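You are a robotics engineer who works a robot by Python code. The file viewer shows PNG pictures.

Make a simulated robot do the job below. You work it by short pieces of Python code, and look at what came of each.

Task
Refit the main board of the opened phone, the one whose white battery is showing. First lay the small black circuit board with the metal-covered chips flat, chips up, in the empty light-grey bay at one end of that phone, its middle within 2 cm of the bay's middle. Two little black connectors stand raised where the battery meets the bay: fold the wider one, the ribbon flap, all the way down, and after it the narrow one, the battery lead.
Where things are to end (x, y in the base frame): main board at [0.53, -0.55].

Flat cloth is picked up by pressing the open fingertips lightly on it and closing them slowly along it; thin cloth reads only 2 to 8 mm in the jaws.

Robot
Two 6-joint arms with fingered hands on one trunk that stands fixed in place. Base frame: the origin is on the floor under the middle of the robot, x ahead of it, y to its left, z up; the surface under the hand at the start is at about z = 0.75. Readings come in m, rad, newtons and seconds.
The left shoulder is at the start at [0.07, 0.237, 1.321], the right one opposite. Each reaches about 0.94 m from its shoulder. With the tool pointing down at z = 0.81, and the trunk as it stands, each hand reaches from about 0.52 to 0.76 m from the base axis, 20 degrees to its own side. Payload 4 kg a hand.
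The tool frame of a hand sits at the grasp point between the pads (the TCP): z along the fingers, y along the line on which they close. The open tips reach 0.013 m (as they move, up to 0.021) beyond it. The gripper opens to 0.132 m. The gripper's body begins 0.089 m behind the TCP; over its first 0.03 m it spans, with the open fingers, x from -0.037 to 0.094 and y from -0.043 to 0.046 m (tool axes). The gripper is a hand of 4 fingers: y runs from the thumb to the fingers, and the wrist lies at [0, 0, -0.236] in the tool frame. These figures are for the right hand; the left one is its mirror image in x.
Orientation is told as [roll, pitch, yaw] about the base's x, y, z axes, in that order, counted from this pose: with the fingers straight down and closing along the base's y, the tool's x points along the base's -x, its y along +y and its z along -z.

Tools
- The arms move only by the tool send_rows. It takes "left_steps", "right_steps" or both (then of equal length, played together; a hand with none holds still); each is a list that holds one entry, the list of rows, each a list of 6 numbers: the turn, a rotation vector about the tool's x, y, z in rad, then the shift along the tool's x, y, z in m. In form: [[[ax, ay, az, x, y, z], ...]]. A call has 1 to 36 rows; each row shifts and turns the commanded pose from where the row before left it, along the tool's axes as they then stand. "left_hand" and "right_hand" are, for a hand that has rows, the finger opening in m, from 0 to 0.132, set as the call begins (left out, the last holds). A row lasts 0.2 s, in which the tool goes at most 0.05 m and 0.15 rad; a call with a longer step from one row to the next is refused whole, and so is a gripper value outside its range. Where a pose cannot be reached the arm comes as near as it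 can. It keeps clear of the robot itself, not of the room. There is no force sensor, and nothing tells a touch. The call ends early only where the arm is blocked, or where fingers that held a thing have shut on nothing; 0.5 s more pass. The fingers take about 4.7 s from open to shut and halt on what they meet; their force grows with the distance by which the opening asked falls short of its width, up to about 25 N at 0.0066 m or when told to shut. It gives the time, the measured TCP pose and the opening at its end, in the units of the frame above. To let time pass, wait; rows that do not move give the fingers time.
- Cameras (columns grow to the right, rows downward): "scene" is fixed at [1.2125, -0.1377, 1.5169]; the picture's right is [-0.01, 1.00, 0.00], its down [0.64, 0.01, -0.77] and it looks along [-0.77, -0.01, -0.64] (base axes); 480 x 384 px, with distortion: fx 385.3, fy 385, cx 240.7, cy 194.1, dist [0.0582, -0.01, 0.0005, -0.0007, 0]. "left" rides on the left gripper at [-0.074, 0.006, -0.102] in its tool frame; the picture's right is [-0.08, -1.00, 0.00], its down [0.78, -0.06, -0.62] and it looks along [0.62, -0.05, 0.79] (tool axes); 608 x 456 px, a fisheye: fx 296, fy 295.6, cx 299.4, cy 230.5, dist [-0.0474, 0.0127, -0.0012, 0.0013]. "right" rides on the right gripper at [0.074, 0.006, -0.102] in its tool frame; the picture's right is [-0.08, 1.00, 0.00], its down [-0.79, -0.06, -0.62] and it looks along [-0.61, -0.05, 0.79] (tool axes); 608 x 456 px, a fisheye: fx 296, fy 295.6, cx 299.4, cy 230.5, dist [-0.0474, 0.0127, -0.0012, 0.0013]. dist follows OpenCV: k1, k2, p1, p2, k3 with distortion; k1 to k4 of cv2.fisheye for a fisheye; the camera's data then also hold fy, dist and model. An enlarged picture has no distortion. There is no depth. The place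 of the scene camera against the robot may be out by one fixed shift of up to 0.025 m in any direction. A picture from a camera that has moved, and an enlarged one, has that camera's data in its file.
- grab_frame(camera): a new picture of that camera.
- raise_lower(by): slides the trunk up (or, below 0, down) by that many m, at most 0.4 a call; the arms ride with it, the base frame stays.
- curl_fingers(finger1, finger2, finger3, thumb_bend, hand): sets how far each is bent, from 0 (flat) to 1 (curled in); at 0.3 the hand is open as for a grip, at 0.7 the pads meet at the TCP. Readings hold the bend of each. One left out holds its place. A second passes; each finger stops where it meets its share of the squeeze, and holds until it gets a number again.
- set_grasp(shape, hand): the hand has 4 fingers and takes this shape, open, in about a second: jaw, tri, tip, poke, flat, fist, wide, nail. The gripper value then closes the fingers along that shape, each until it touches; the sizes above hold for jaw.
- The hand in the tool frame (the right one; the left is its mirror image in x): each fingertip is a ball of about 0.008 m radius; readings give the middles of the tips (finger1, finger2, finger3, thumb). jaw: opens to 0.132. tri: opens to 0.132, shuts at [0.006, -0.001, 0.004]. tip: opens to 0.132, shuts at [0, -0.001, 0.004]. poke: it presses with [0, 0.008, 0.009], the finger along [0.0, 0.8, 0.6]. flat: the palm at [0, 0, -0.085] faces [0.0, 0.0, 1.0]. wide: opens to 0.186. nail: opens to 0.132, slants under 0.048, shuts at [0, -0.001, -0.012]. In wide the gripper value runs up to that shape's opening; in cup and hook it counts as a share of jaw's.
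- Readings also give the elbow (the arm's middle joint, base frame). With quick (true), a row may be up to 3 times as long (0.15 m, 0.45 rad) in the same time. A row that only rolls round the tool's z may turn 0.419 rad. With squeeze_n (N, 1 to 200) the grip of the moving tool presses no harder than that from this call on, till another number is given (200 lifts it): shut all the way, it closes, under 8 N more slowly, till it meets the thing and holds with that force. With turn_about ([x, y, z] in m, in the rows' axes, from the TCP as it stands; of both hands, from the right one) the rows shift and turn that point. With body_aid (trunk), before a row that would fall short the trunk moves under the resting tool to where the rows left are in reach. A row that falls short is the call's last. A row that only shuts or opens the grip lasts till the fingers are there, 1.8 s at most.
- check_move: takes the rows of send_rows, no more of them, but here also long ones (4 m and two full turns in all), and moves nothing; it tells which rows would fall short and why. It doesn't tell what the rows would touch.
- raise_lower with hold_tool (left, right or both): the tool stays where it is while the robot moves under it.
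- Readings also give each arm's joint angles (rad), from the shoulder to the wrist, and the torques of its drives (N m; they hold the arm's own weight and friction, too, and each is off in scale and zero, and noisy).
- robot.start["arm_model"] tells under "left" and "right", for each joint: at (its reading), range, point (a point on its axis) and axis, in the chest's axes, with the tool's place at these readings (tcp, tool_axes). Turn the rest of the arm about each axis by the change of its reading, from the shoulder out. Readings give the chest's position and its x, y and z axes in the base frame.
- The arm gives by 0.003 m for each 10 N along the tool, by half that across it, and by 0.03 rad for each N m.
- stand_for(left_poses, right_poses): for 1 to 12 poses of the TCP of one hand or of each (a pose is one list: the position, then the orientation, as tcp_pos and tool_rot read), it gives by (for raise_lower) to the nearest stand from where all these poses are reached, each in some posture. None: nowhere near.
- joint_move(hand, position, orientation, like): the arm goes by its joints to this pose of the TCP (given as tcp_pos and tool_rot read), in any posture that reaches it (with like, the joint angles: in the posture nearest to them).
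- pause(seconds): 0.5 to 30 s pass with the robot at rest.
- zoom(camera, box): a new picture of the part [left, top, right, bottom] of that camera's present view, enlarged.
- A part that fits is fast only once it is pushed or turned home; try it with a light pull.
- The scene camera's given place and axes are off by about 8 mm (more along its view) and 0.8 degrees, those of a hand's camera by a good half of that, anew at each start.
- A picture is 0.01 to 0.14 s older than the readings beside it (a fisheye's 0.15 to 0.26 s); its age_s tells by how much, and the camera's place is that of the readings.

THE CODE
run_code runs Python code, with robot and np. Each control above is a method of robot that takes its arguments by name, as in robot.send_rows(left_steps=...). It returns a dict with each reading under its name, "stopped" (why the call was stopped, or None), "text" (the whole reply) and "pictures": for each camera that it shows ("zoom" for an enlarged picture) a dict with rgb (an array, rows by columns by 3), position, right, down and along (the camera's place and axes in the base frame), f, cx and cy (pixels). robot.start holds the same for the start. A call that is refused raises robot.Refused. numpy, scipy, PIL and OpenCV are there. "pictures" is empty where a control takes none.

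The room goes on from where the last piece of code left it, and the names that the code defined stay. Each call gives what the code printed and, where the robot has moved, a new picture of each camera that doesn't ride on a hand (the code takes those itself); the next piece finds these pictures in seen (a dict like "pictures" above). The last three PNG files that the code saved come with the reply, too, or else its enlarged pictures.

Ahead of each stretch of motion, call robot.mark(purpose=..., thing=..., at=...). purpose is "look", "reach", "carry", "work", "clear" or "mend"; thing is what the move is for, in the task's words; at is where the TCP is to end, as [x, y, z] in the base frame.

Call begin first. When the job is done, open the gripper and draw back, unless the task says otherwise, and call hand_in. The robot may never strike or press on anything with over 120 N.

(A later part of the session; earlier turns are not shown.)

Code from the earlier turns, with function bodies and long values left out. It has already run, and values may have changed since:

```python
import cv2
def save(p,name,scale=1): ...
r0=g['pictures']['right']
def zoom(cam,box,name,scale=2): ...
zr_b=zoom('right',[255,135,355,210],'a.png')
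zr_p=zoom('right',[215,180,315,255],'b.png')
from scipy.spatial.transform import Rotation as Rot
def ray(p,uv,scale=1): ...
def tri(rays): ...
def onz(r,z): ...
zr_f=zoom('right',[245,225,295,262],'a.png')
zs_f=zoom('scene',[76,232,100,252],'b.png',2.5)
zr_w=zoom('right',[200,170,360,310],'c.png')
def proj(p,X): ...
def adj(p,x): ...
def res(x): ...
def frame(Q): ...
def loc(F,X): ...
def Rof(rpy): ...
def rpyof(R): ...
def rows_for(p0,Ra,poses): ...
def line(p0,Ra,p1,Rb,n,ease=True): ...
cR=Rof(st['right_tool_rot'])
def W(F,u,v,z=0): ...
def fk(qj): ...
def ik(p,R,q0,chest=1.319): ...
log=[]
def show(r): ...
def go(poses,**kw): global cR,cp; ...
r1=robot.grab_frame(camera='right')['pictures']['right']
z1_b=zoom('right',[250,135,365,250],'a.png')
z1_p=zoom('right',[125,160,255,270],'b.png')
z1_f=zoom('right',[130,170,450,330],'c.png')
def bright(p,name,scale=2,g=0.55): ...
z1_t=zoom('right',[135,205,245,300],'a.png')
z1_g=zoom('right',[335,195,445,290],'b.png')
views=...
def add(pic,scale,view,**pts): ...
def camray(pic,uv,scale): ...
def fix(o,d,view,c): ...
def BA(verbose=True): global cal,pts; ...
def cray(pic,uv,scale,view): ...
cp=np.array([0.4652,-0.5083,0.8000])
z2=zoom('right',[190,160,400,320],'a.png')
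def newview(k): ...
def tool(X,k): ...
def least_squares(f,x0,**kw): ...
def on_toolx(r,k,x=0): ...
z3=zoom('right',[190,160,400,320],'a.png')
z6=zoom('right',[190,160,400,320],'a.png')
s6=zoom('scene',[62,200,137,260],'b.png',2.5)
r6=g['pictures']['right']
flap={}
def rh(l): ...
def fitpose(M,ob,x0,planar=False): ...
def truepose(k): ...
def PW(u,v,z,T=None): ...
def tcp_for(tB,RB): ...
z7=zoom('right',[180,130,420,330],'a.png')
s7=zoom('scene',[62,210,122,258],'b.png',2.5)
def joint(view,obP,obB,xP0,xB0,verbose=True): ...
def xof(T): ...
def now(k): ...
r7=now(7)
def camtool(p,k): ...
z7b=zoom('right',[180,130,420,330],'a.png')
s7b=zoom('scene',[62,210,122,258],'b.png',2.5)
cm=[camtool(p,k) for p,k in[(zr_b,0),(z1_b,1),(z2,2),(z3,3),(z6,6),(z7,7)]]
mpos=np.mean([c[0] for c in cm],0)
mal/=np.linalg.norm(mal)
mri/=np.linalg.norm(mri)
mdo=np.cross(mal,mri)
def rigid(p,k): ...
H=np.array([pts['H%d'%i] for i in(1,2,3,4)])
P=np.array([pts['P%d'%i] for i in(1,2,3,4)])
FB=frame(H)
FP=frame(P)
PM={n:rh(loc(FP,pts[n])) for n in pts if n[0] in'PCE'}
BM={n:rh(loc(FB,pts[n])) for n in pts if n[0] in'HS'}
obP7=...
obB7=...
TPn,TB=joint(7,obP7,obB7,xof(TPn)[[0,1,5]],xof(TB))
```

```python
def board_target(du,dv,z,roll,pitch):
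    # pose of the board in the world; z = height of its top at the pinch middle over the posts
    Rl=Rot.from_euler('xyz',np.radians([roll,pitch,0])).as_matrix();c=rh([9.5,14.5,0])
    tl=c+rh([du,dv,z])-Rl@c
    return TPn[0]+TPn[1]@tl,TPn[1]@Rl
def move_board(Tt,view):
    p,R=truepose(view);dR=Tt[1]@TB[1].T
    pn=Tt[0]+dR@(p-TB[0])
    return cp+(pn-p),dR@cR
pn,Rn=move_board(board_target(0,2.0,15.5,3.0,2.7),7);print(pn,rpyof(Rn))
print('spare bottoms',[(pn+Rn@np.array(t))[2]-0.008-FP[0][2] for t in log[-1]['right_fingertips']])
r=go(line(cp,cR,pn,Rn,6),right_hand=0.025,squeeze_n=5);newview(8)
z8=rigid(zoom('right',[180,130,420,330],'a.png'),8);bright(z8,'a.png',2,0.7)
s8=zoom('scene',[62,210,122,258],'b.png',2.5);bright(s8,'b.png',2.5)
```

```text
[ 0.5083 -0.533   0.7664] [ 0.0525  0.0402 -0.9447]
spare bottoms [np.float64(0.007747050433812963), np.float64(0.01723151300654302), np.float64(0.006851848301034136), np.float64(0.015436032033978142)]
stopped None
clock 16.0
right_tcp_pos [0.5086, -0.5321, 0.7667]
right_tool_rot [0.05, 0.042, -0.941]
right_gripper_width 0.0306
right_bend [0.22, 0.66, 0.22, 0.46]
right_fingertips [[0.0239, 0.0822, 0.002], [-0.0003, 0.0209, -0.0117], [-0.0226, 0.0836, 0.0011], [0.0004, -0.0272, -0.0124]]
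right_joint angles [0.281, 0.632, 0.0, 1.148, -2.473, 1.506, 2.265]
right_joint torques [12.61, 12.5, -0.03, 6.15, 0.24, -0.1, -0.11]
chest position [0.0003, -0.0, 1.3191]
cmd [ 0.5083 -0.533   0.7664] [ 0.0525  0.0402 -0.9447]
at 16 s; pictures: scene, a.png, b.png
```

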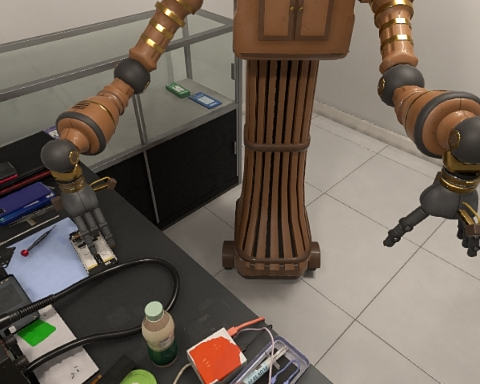

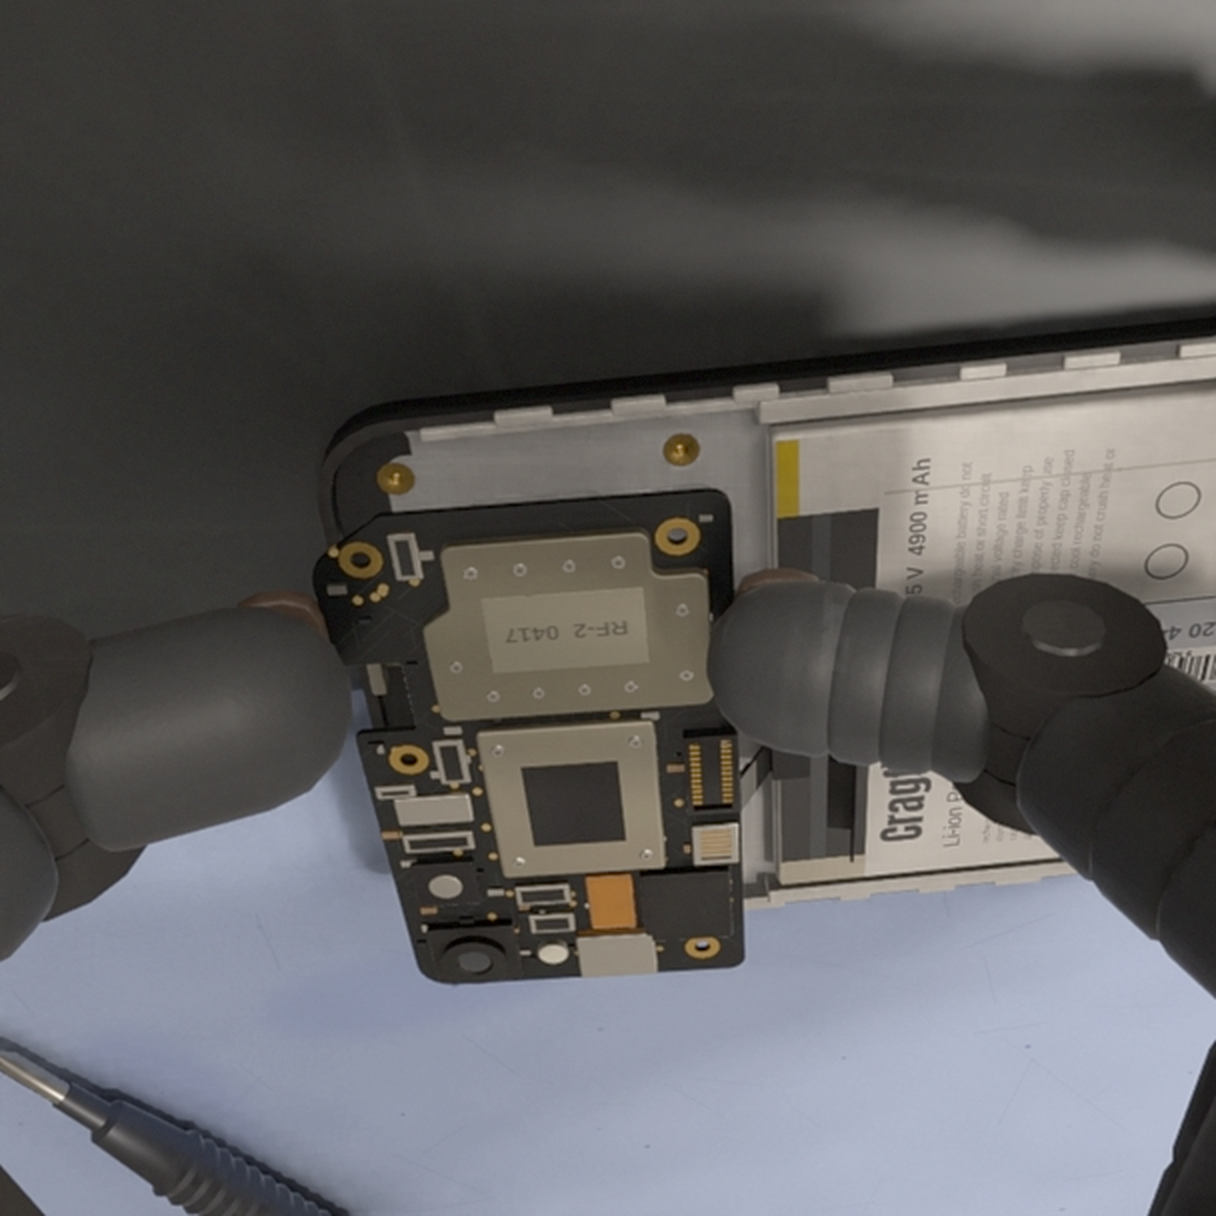

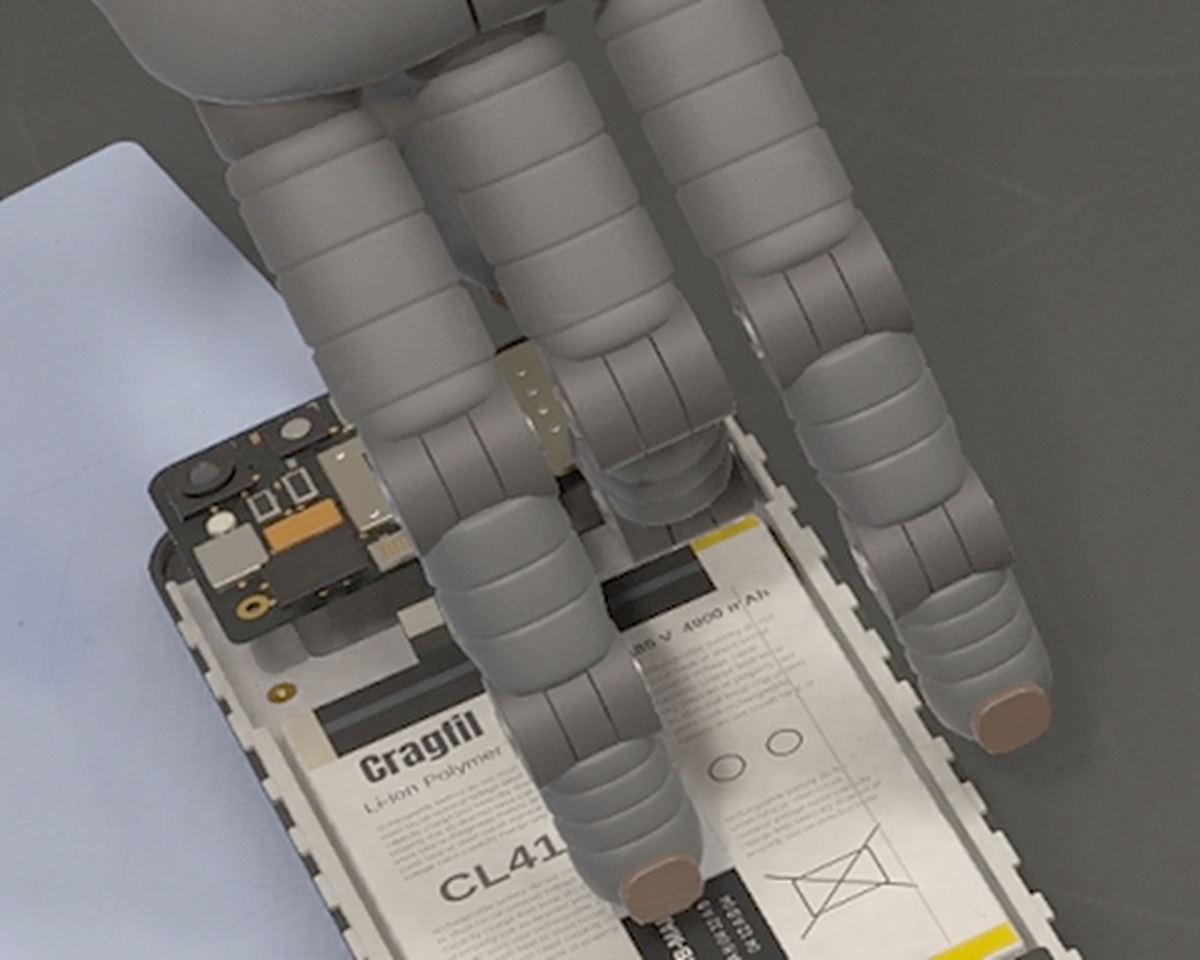

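```python
gB_=dict(H1=(677,536),H2=(360,559),H3=(409,758),H4=(702,946),S1=(635,741),S2=(498,750),S3=(519,862),S4=(646,854))
scP=[(s8,2.5,'S',dict(P4=(282,692),C1=(727,767),C2=(784,741))),(s6,2.5,'S',dict(P1=(578,559),P2=(515,458),P3=(367,522),P4=(227,713)))]
TPn,TB=joint(8,[(z8,2,8,dict(P1=(681,449),P2=(396,478),C1=(1165,561),C2=(1178,500),Y1=(776,441),K1=(878,508)))]+scP,[(z8,2,8,gB_),(s8,2.5,'S',dict(H4=(253,607)))],xof(TPn)[[0,1,5]],xof(TB))
show(robot.curl_fingers(finger1=0.0,finger3=0.0,hand='right'));newview(9)
z9=rigid(zoom('right',[180,130,420,330],'a.png'),9);bright(z9,'a.png',2,0.7)
s9=zoom('scene',[62,210,122,258],'b.png',2.5);bright(s9,'b.png',2.5)
```

```text
cost 9.326129046834549 view err [-0.0005 -0.0011  0.0003 -0.0013  0.0017  0.0019]
phone [ 0.5148 -0.5179  0.7539] -53.27732824661776
H1 offset du,dv,z mm [-0.6498  2.0546 17.2057]
H2 offset du,dv,z mm [-0.665   2.0072 15.6279]
H3 offset du,dv,z mm [-0.7016  1.9424 14.3913]
H4 offset du,dv,z mm [-0.7313  1.9082 14.3488]
rel rot deg [3.1205 2.7753 0.129 ]
stopped None
clock 16.9
right_tcp_pos [0.5083, -0.5321, 0.7666]
right_tool_rot [0.05, 0.042, -0.941]
right_gripper_width 0.1056
right_bend [0.14, 0.66, 0.14, 0.46]
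right_fingertips [[0.0229, 0.0897, -0.0031], [-0.0003, 0.0209, -0.0117], [-0.0236, 0.0911, -0.0032], [-0.0003, -0.0275, -0.0128]]
right_joint angles [0.279, 0.63, 0.0, 1.148, -2.473, 1.506, 2.265]
right_joint torques [12.23, 12.38, -0.07, 6.41, 0.17, -0.01, -0.07]
chest position [0.0002, -0.0001, 1.3191]
at 17 s; pictures: scene, a.png, b.png
```

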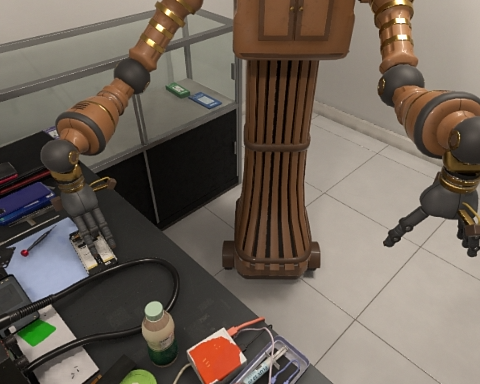

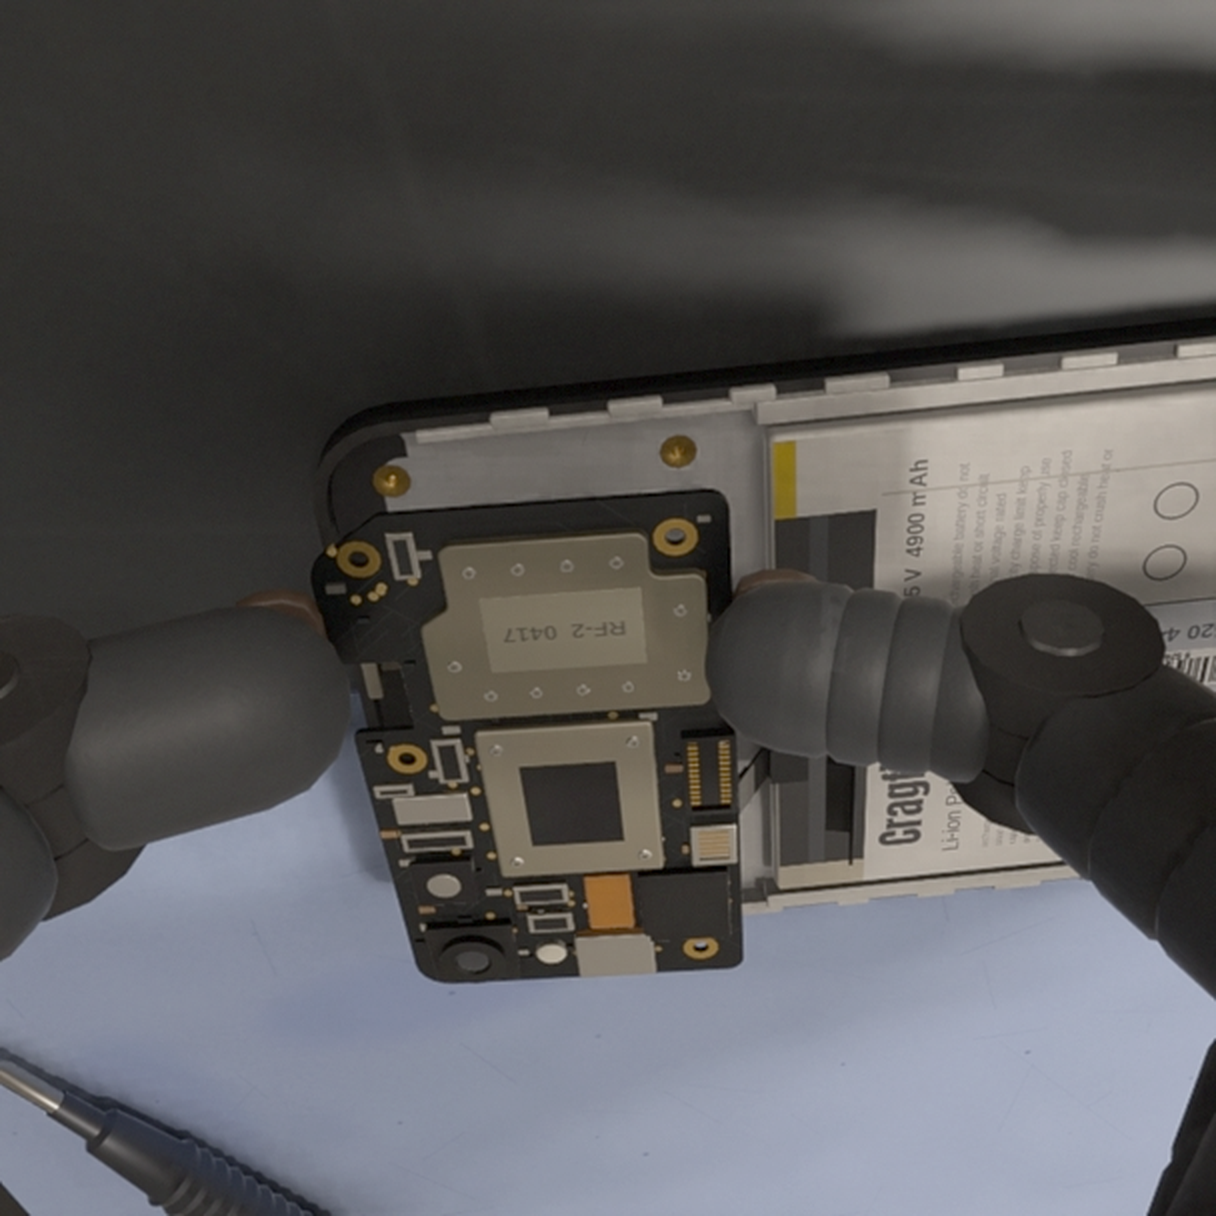

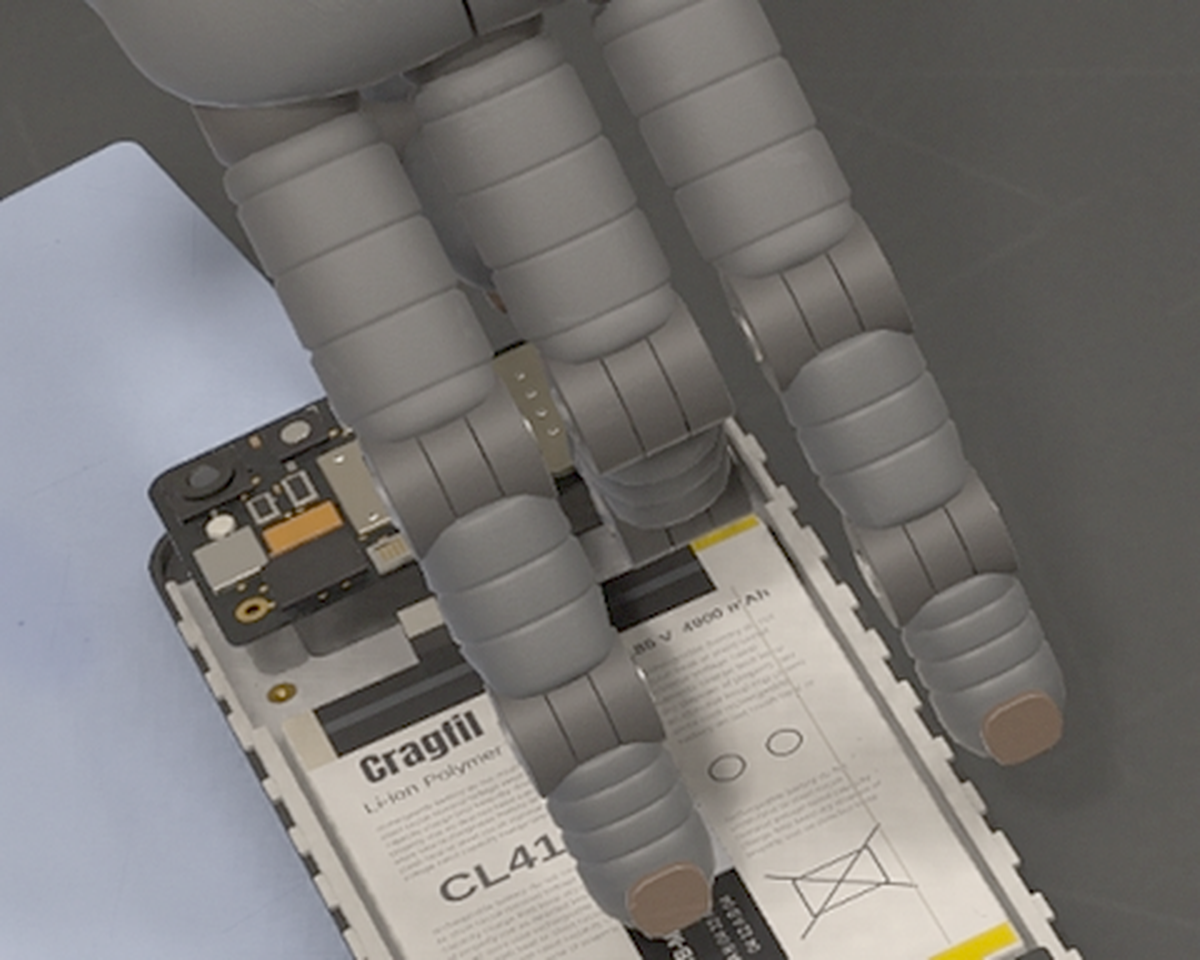

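```python
gB_=dict(H1=(675,537),H2=(358,559),H3=(407,758),H4=(700,947),S1=(633,741),S2=(496,750),S3=(517,862),S4=(645,854))
TPn,TB=joint(9,[(z9,2,9,dict(P1=(678,451),P2=(392,480),C1=(1164,562),C2=(1176,501),Y1=(773,443),K1=(875,510)))]+scP,[(z9,2,9,gB_),(s9,2.5,'S',dict(H4=(253,610)))],xof(TPn)[[0,1,5]],xof(TB))
pn,Rn=move_board(board_target(-0.1,2.5,8.7,3.0,1.2),9);print(pn,rpyof(Rn))
print('tip bottoms',[(pn+Rn@np.array(t))[2]-0.008-FP[0][2] for t in log[-1]['right_fingertips']])
r=go(line(cp,cR,pn,Rn,7));newview(10)
z10=rigid(zoom('right',[180,130,420,330],'a.png'),10);bright(z10,'a.png',2,0.7)
s10=zoom('scene',[62,210,122,258],'b.png',2.5);bright(s10,'b.png',2.5)
z10l=rigid(zoom('right',[305,250,365,310],'c.png'),10);bright(z10l,'c.png',1.5,0.55)
```

```text
cost 8.106907003731738 view err [ 0.0001 -0.001   0.0001 -0.0011  0.0016  0.0014]
phone [ 0.5148 -0.5179  0.7539] -53.23675026156263
H1 offset du,dv,z mm [-0.5383  1.9026 16.7927]
H2 offset du,dv,z mm [-0.5986  1.8497 15.1216]
H3 offset du,dv,z mm [-0.6346  1.8208 13.8958]
H4 offset du,dv,z mm [-0.6184  1.8394 13.9609]
rel rot deg [3.3053 2.751  0.0473]
[ 0.5081 -0.5338  0.7596] [ 0.0476  0.013  -0.9455]
tip bottoms [np.float64(0.0053087184435473), np.float64(0.010322147403578508), np.float64(0.00487075160962569), np.float64(0.009117228973525182)]
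stopped None
clock 18.5
right_tcp_pos [0.5083, -0.5328, 0.7601]
right_tool_rot [0.048, 0.012, -0.941]
right_gripper_width 0.107
right_bend [0.13, 0.66, 0.12, 0.46]
right_fingertips [[0.0227, 0.0918, -0.003], [-0.0003, 0.0209, -0.0117], [-0.0229, 0.0917, -0.0049], [-0.0003, -0.0275, -0.0128]]
right_joint angles [0.264, 0.621, 0.0, 1.157, -2.499, 1.473, 2.272]
right_joint torques [12.25, 13.06, 0.23, 6.74, 0.11, -0.18, -0.02]
chest position [0.0003, -0.0001, 1.3191]
cmd [ 0.5081 -0.5338  0.7596] [ 0.0476  0.013  -0.9455]
at 19 s; pictures: scene, a.png, b.png, c.png
```

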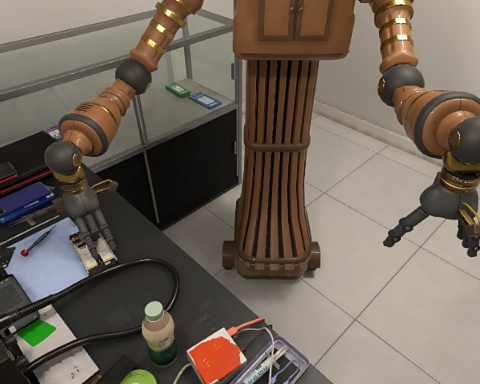

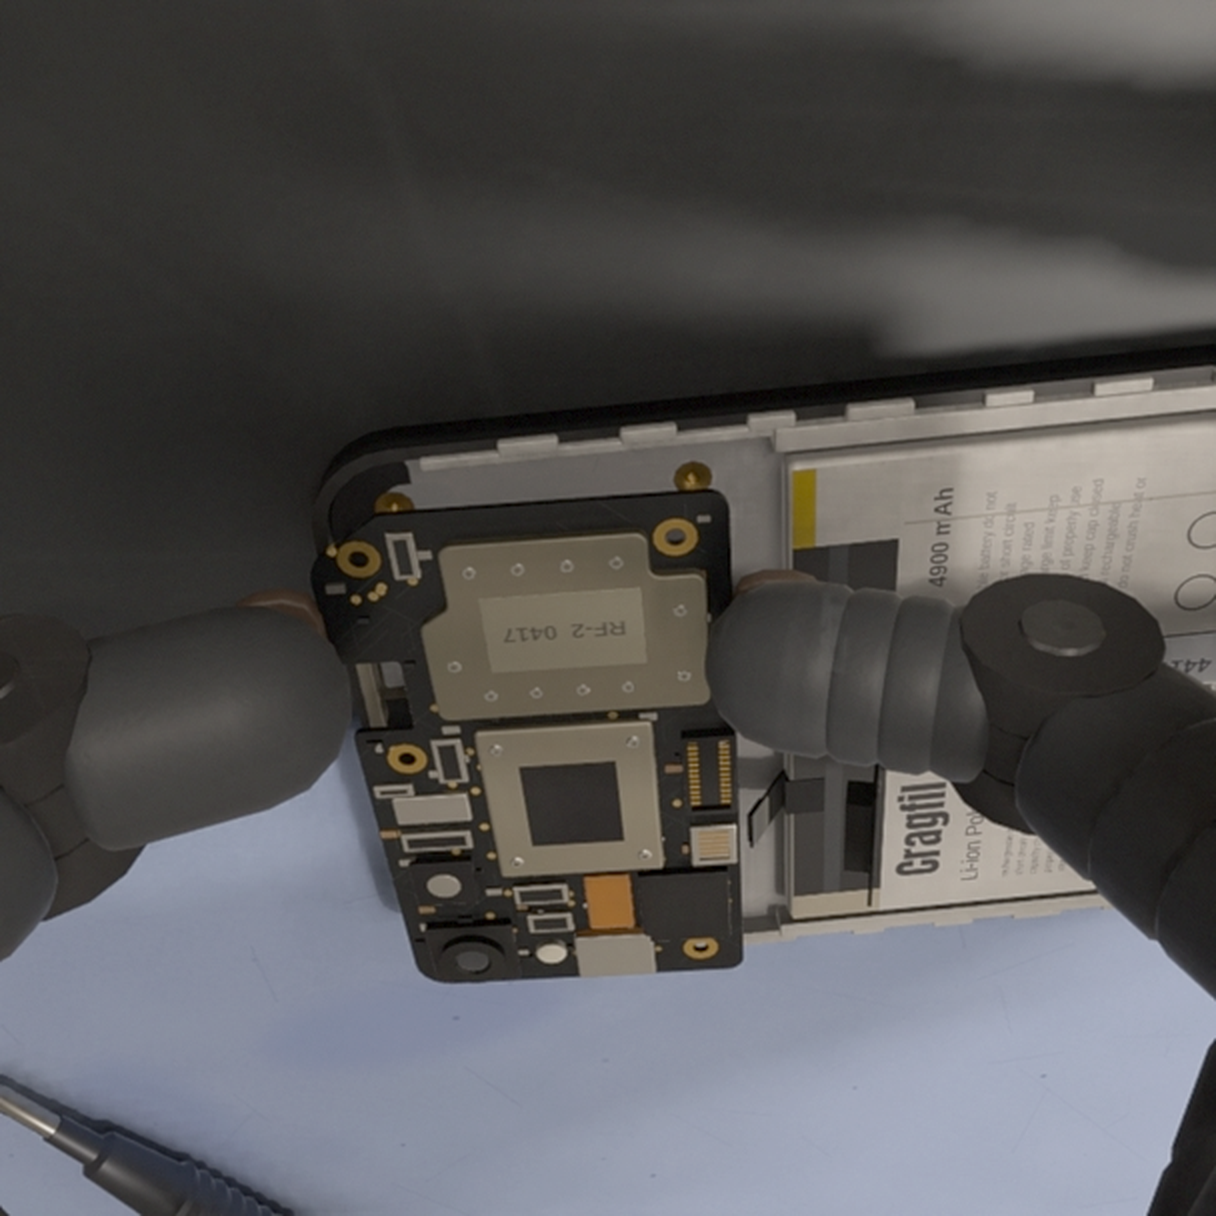

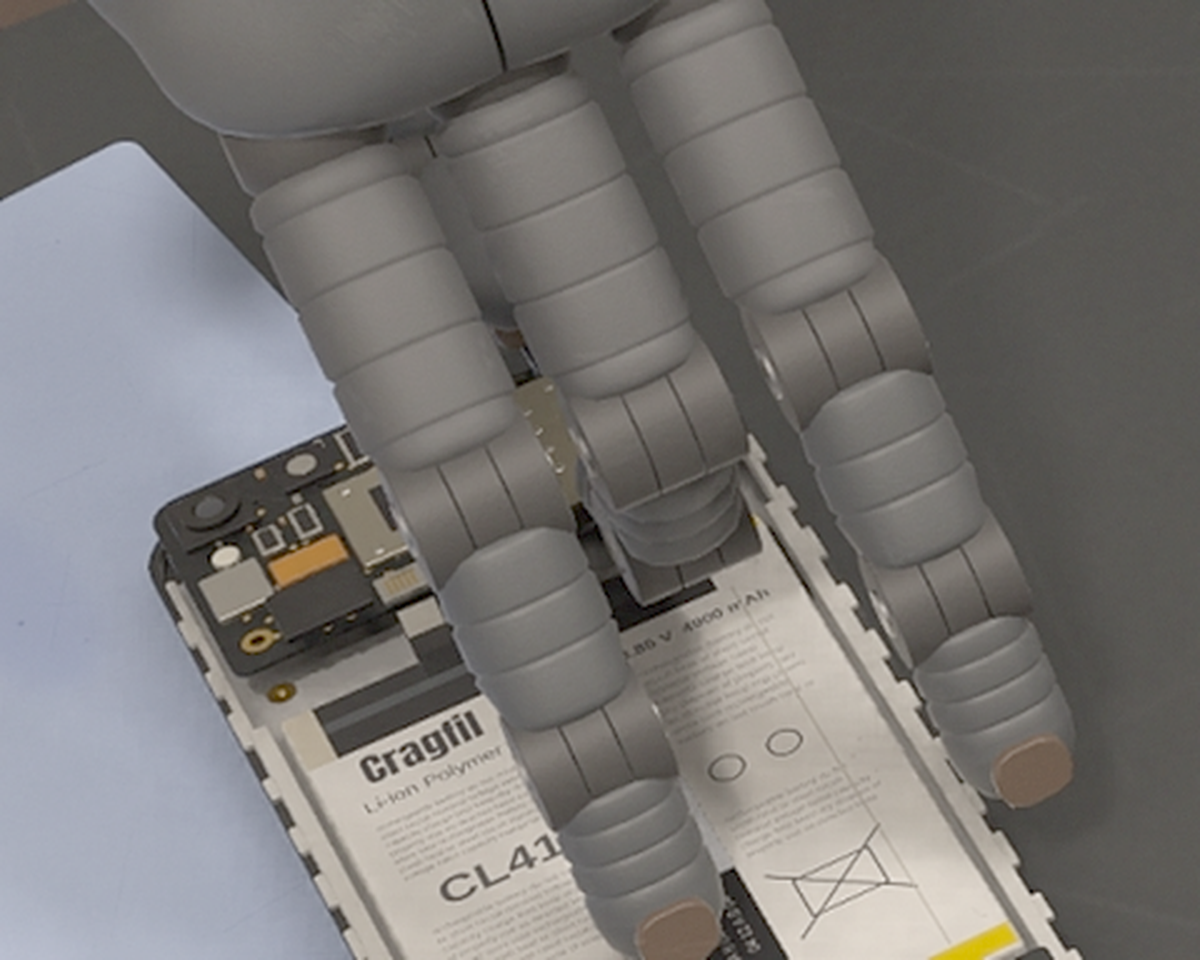

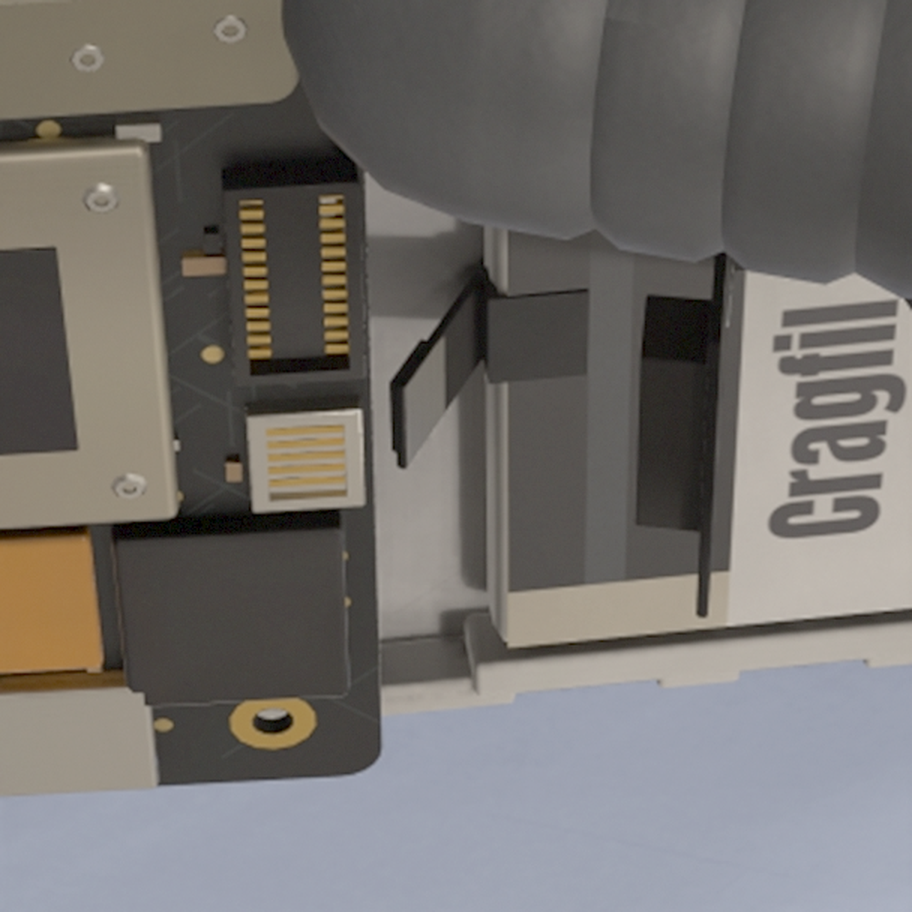

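```python
TPn,TB=joint(10,[(z10,2,10,dict(P1=(693,477),P2=(394,508),Y1=(792,471),K1=(898,539),K2=(791,897)))]+scP,[(z10,2,10,gB_),(s10,2.5,'S',dict(H4=(259,641)))],xof(TPn)[[0,1,5]],xof(TB))
way=[(-0.1,2.4,8.0,3.3,1.2),(-0.1,2.3,7.0,3.7,1.2),(-0.1,2.2,6.2,4.0,1.2),(-0.1,1.7,5.7,4.1,1.2),(-0.1,0.9,5.4,4.2,1.3),(-0.1,0.4,5.1,4.4,1.6),(-0.1,0.3,4.9,4.5,1.8)]
ps=[move_board(board_target(*w),10) for w in way]
for pn,Rn in ps: print(pn,'tip bottoms',np.array([(pn+Rn@np.array(t))[2]-0.008-FP[0][2] for t in log[-1]['right_fingertips']])*1000)
print(truepose(10)[0],cp)
```

```text
cost 15.636756548670284 view err [-0.     -0.0011 -0.0001  0.0015  0.0025  0.003 ]
phone [ 0.5148 -0.5178  0.7539] -53.30012943196132
H1 offset du,dv,z mm [0.1438 2.6079 9.5448]
H2 offset du,dv,z mm [0.2341 2.5592 7.9496]
H3 offset du,dv,z mm [0.226  2.4422 7.4342]
H4 offset du,dv,z mm [0.1261 2.341  8.3554]
rel rot deg [3.1536 1.1552 0.2457]
[ 0.5081 -0.5335  0.759 ] tip bottoms [5.0078 9.8237 6.2695 8.4959]
[ 0.5081 -0.5334  0.758 ] tip bottoms [4.6647 8.9802 5.9189 7.3147]
[ 0.5082 -0.5333  0.7572] tip bottoms [4.3573 8.2972 5.6056 6.3785]
[ 0.5086 -0.533   0.7567] tip bottoms [4.0214 7.8362 5.2678 5.8331]
[ 0.5093 -0.5326  0.7564] tip bottoms [3.923  7.5747 5.0878 5.489 ]
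[ 0.5097 -0.5322  0.7562] tip bottoms [4.0634 7.3513 4.9854 5.102 ]
[ 0.5098 -0.5322  0.756 ] tip bottoms [4.1021 7.1891 4.8629 4.859 ]
[ 0.5083 -0.5339  0.76  ] [ 0.5081 -0.5338  0.7596]
at 19 s; pictures: none, as the robot has not moved
```

```python
r=go(ps);newview(11)
z11=rigid(zoom('right',[200,150,440,340],'a.png'),11);bright(z11,'a.png',2,0.7)
s11=zoom('scene',[62,210,122,258],'b.png',2.5);bright(s11,'b.png',2.5)
z11l=rigid(zoom('right',[305,255,365,315],'c.png'),11);bright(z11l,'c.png',1.5,0.55)
```

```text
stopped None
clock 20.4
right_tcp_pos [0.5099, -0.5317, 0.7571]
right_tool_rot [0.067, 0.029, -0.949]
right_gripper_width 0.107
right_bend [0.13, 0.66, 0.12, 0.46]
right_fingertips [[0.0227, 0.0918, -0.003], [-0.0003, 0.0209, -0.0117], [-0.0229, 0.0917, -0.0049], [-0.0003, -0.0275, -0.0128]]
right_joint angles [0.272, 0.623, 0.0, 1.133, -2.471, 1.461, 2.264]
right_joint torques [12.78, 11.77, 0.07, 6.33, 0.1, -0.1, -0.11]
chest position [0.0003, -0.0001, 1.3191]
cmd [ 0.5098 -0.5322  0.756 ] [ 0.0709  0.0247 -0.9499]
at 20 s; pictures: scene, a.png, b.png, c.png
```

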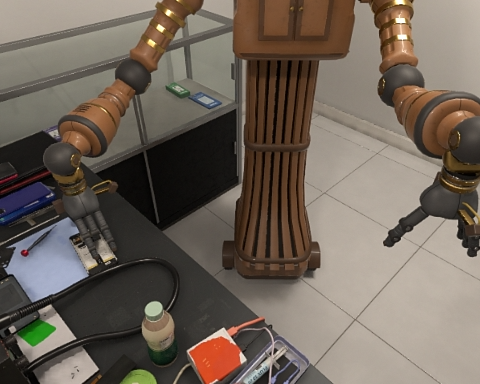

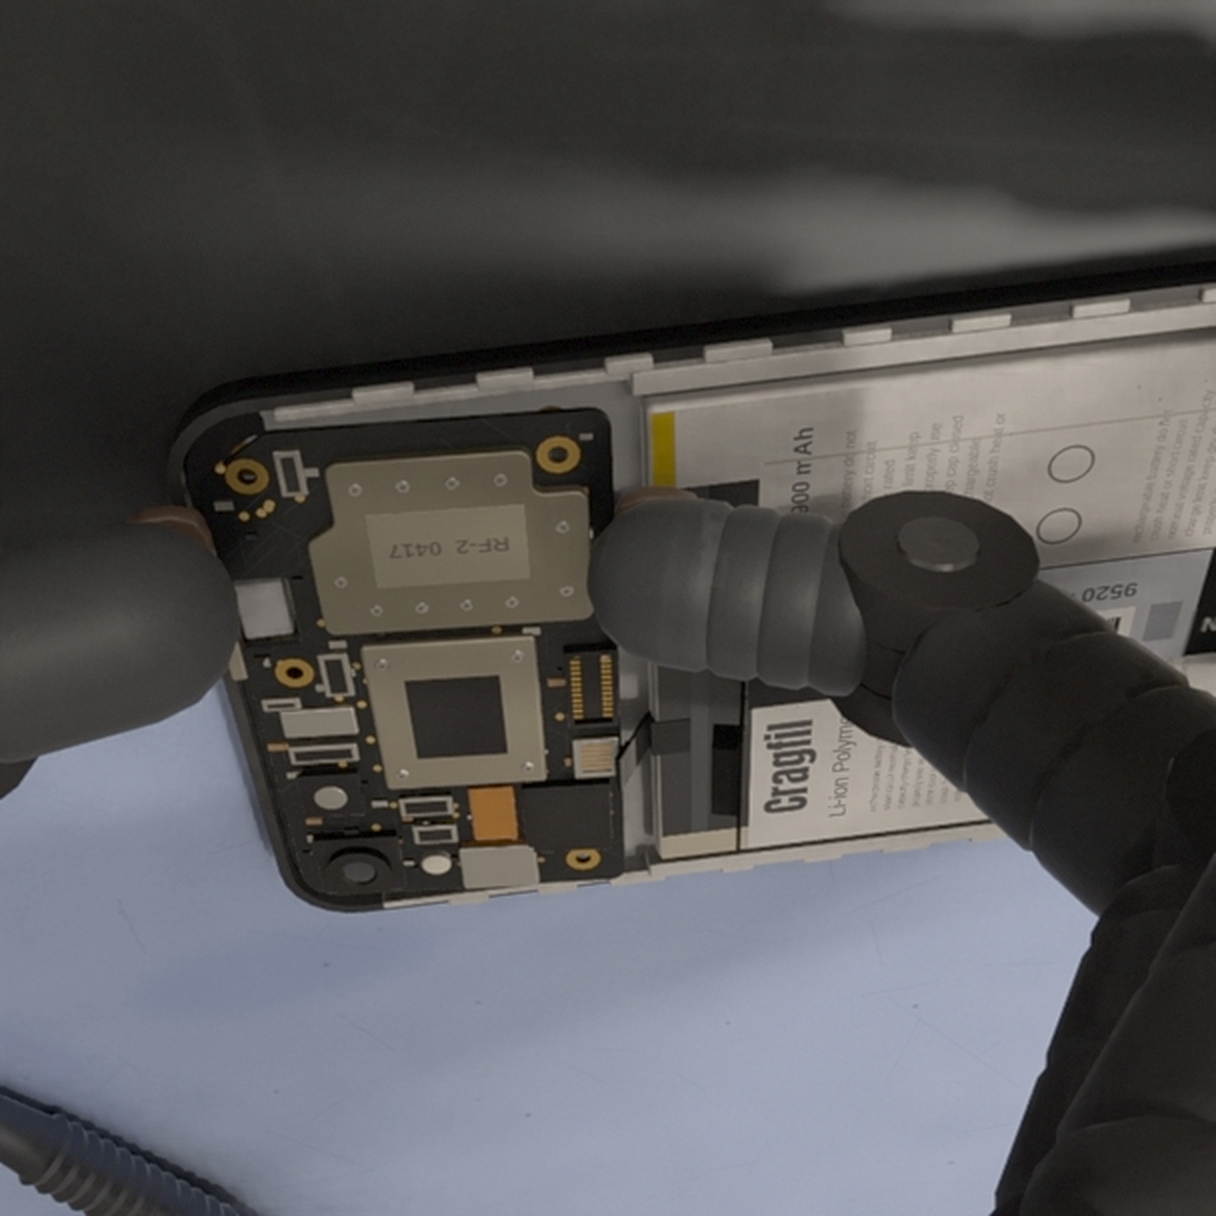

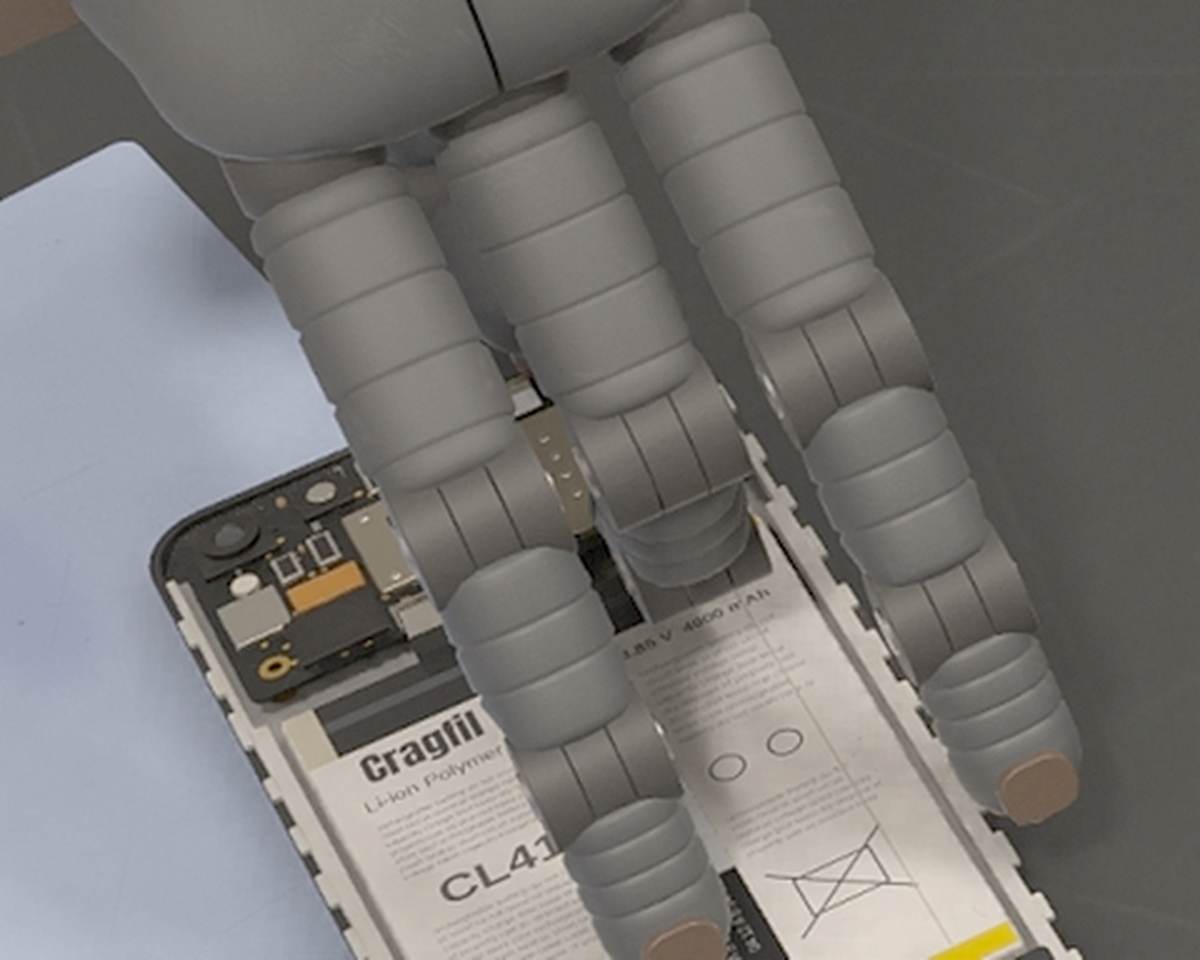

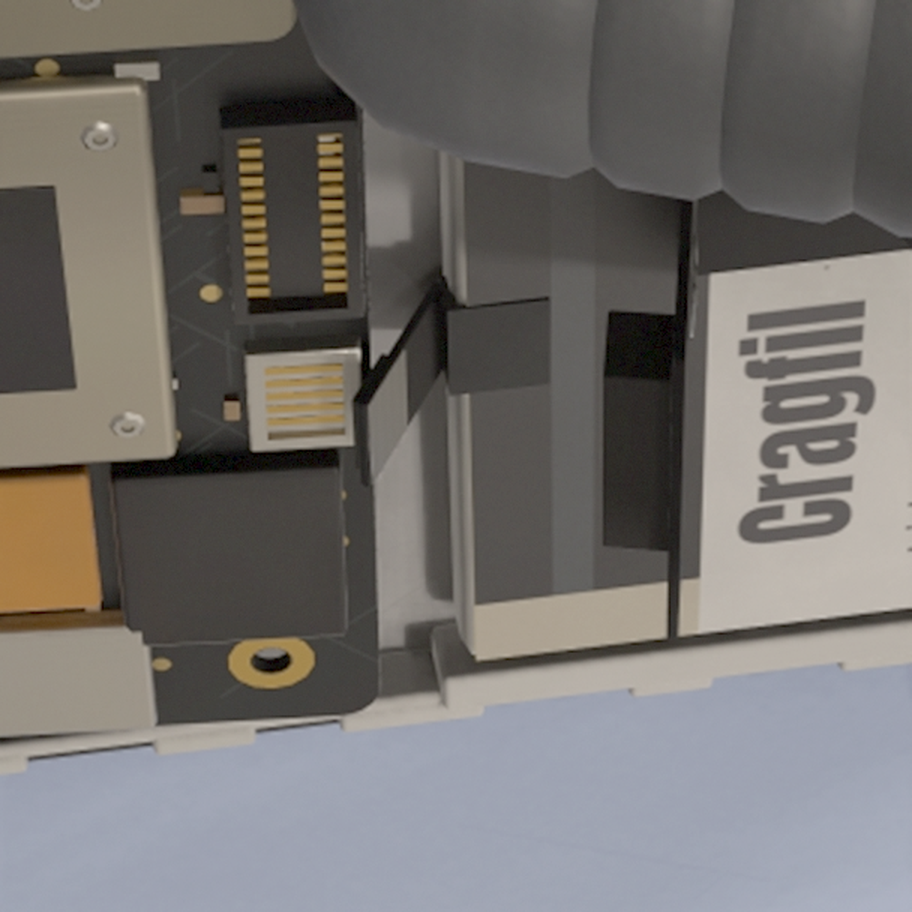

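```python
TPn,TB=joint(11,[(z11,2,11,dict(Y1=(651,413),K1=(758,480),K2=(660,835),C1=(1059,526),C2=(1071,464)))]+scP,[(z11,2,11,dict(H1=(558,454),H2=(246,476),H3=(294,672),H4=(583,858),S1=(517,656),S2=(382,664),S3=(403,774),S4=(528,766))),(s11,2.5,'S',dict(H4=(277,666)))],xof(TPn)[[0,1,5]],xof(TB))
```

```text
cost 7.412701786469622 view err [ 0.0001 -0.0003 -0.0009 -0.0016  0.0011  0.0013]
phone [ 0.5147 -0.5179  0.7539] -53.210811366769306
H1 offset du,dv,z mm [-0.635  -0.0625  6.632 ]
H2 offset du,dv,z mm [-0.923  -0.1521  4.4481]
H3 offset du,dv,z mm [-0.9442  0.0216  3.5525]
H4 offset du,dv,z mm [-0.6815  0.3441  4.5645]
rel rot deg [ 4.3209  2.0085 -0.4134]
at 20 s; pictures: none, as the robot has not moved
```

```python
pn,Rn=move_board(board_target(0.0,0.0,5.2,4.32,2.0),11);print(pn-cp)
r=go(line(cp,cR,pn,Rn,2));newview(12)
z12=rigid(zoom('right',[200,150,440,340],'a.png'),12);bright(z12,'a.png',2,0.7)
s12=zoom('scene',[62,210,122,258],'b.png',2.5);bright(s12,'b.png',2.5)
def track(pa,pb,d,sc,w=9,R=14):
    A=cv2.cvtColor(np.asarray(pa['rgb']).astype(np.uint8),cv2.COLOR_RGB2GRAY);B=cv2.cvtColor(np.asarray(pb['rgb']).astype(np.uint8),cv2.COLOR_RGB2GRAY);out={}
    for n,uv in d.items():
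        u,v=(np.array(uv)+.5)/sc-.5
        T=cv2.getRectSubPix(A,(2*w+1,2*w+1),(float(u),float(v)));S=cv2.getRectSubPix(B,(2*(w+R)+1,2*(w+R)+1),(float(u),float(v)))
        M=cv2.matchTemplate(S,T,cv2.TM_CCOEFF_NORMED);j,i=np.unravel_index(M[1:-1,1:-1].argmax(),(2*R-1,2*R-1));i+=1;j+=1
        di=(M[j,i-1]-M[j,i+1])/(2*(M[j,i-1]-2*M[j,i]+M[j,i+1]));dj=(M[j-1,i]-M[j+1,i])/(2*(M[j-1,i]-2*M[j,i]+M[j+1,i]))
        out[n]=(round(float(uv[0]+(i+di-R)*sc),1),round(float(uv[1]+(j+dj-R)*sc),1))
        if M[j,i]<0.8:print('weak',n,M[j,i])
    print(out);return out
oP=track(z11,z12,dict(Y1=(651,413),K1=(758,480),K2=(660,835),C1=(1059,526),C2=(1071,464)),2,14)
oB=track(z11,z12,dict(H1=(558,454),H2=(246,476),H3=(294,672),H4=(583,858),S1=(517,656),S2=(382,664),S3=(403,774),S4=(528,766)),2)
oS=track(s11,s12,dict(H4=(277,666)),2.5,7)
TPn,TB=joint(12,[(z12,2,12,oP)]+scP,[(z12,2,12,oB),(s12,2.5,'S',oS)],xof(TPn)[[0,1,5]],xof(TB))
```

```text
[ 0.0004 -0.0006 -0.    ]
stopped None
clock 21.3
right_tcp_pos [0.5101, -0.5337, 0.7557]
right_tool_rot [0.067, 0.029, -0.941]
right_gripper_width 0.107
right_bend [0.13, 0.66, 0.12, 0.46]
right_fingertips [[0.0227, 0.0918, -0.003], [-0.0003, 0.0209, -0.0117], [-0.0229, 0.0917, -0.0049], [-0.0003, -0.0275, -0.0128]]
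right_joint angles [0.278, 0.621, 0.0, 1.124, -2.473, 1.459, 2.25]
right_joint torques [12.58, 12.46, 0.19, 6.12, 0.18, -0.17, -0.08]
chest position [0.0003, -0.0, 1.3191]
cmd [ 0.5102 -0.5328  0.756 ] [ 0.0709  0.0246 -0.9427]
{'Y1': (647.1, 411.2), 'K1': (753.6, 479.0), 'K2': (652.8, 834.7), 'C1': (1054.1, 527.0), 'C2': (1066.2, 465.3)}
{'H1': (558.0, 454.0), 'H2': (245.9, 476.0), 'H3': (294.0, 671.9), 'H4': (583.0, 857.8), 'S1': (517.3, 656.4), 'S2': (381.8, 664.3), 'S3': (403.1, 774.0), 'S4': (528.0, 766.1)}
{'H4': (276.1, 671.7)}
cost 9.846762445154571 view err [ 0.0006  0.0014  0.0001 -0.0017  0.0001  0.0018]
phone [ 0.5147 -0.518   0.7539] -53.202837545591024
H1 offset du,dv,z mm [-0.2293 -0.5188  6.566 ]
H2 offset du,dv,z mm [-0.2846 -0.6118  4.3262]
H3 offset du,dv,z mm [-0.3064 -0.648   3.3982]
H4 offset du,dv,z mm [-0.2773 -0.5975  4.4237]
rel rot deg [4.432  2.0813 0.0576]
at 21 s; pictures: scene, a.png, b.png
```

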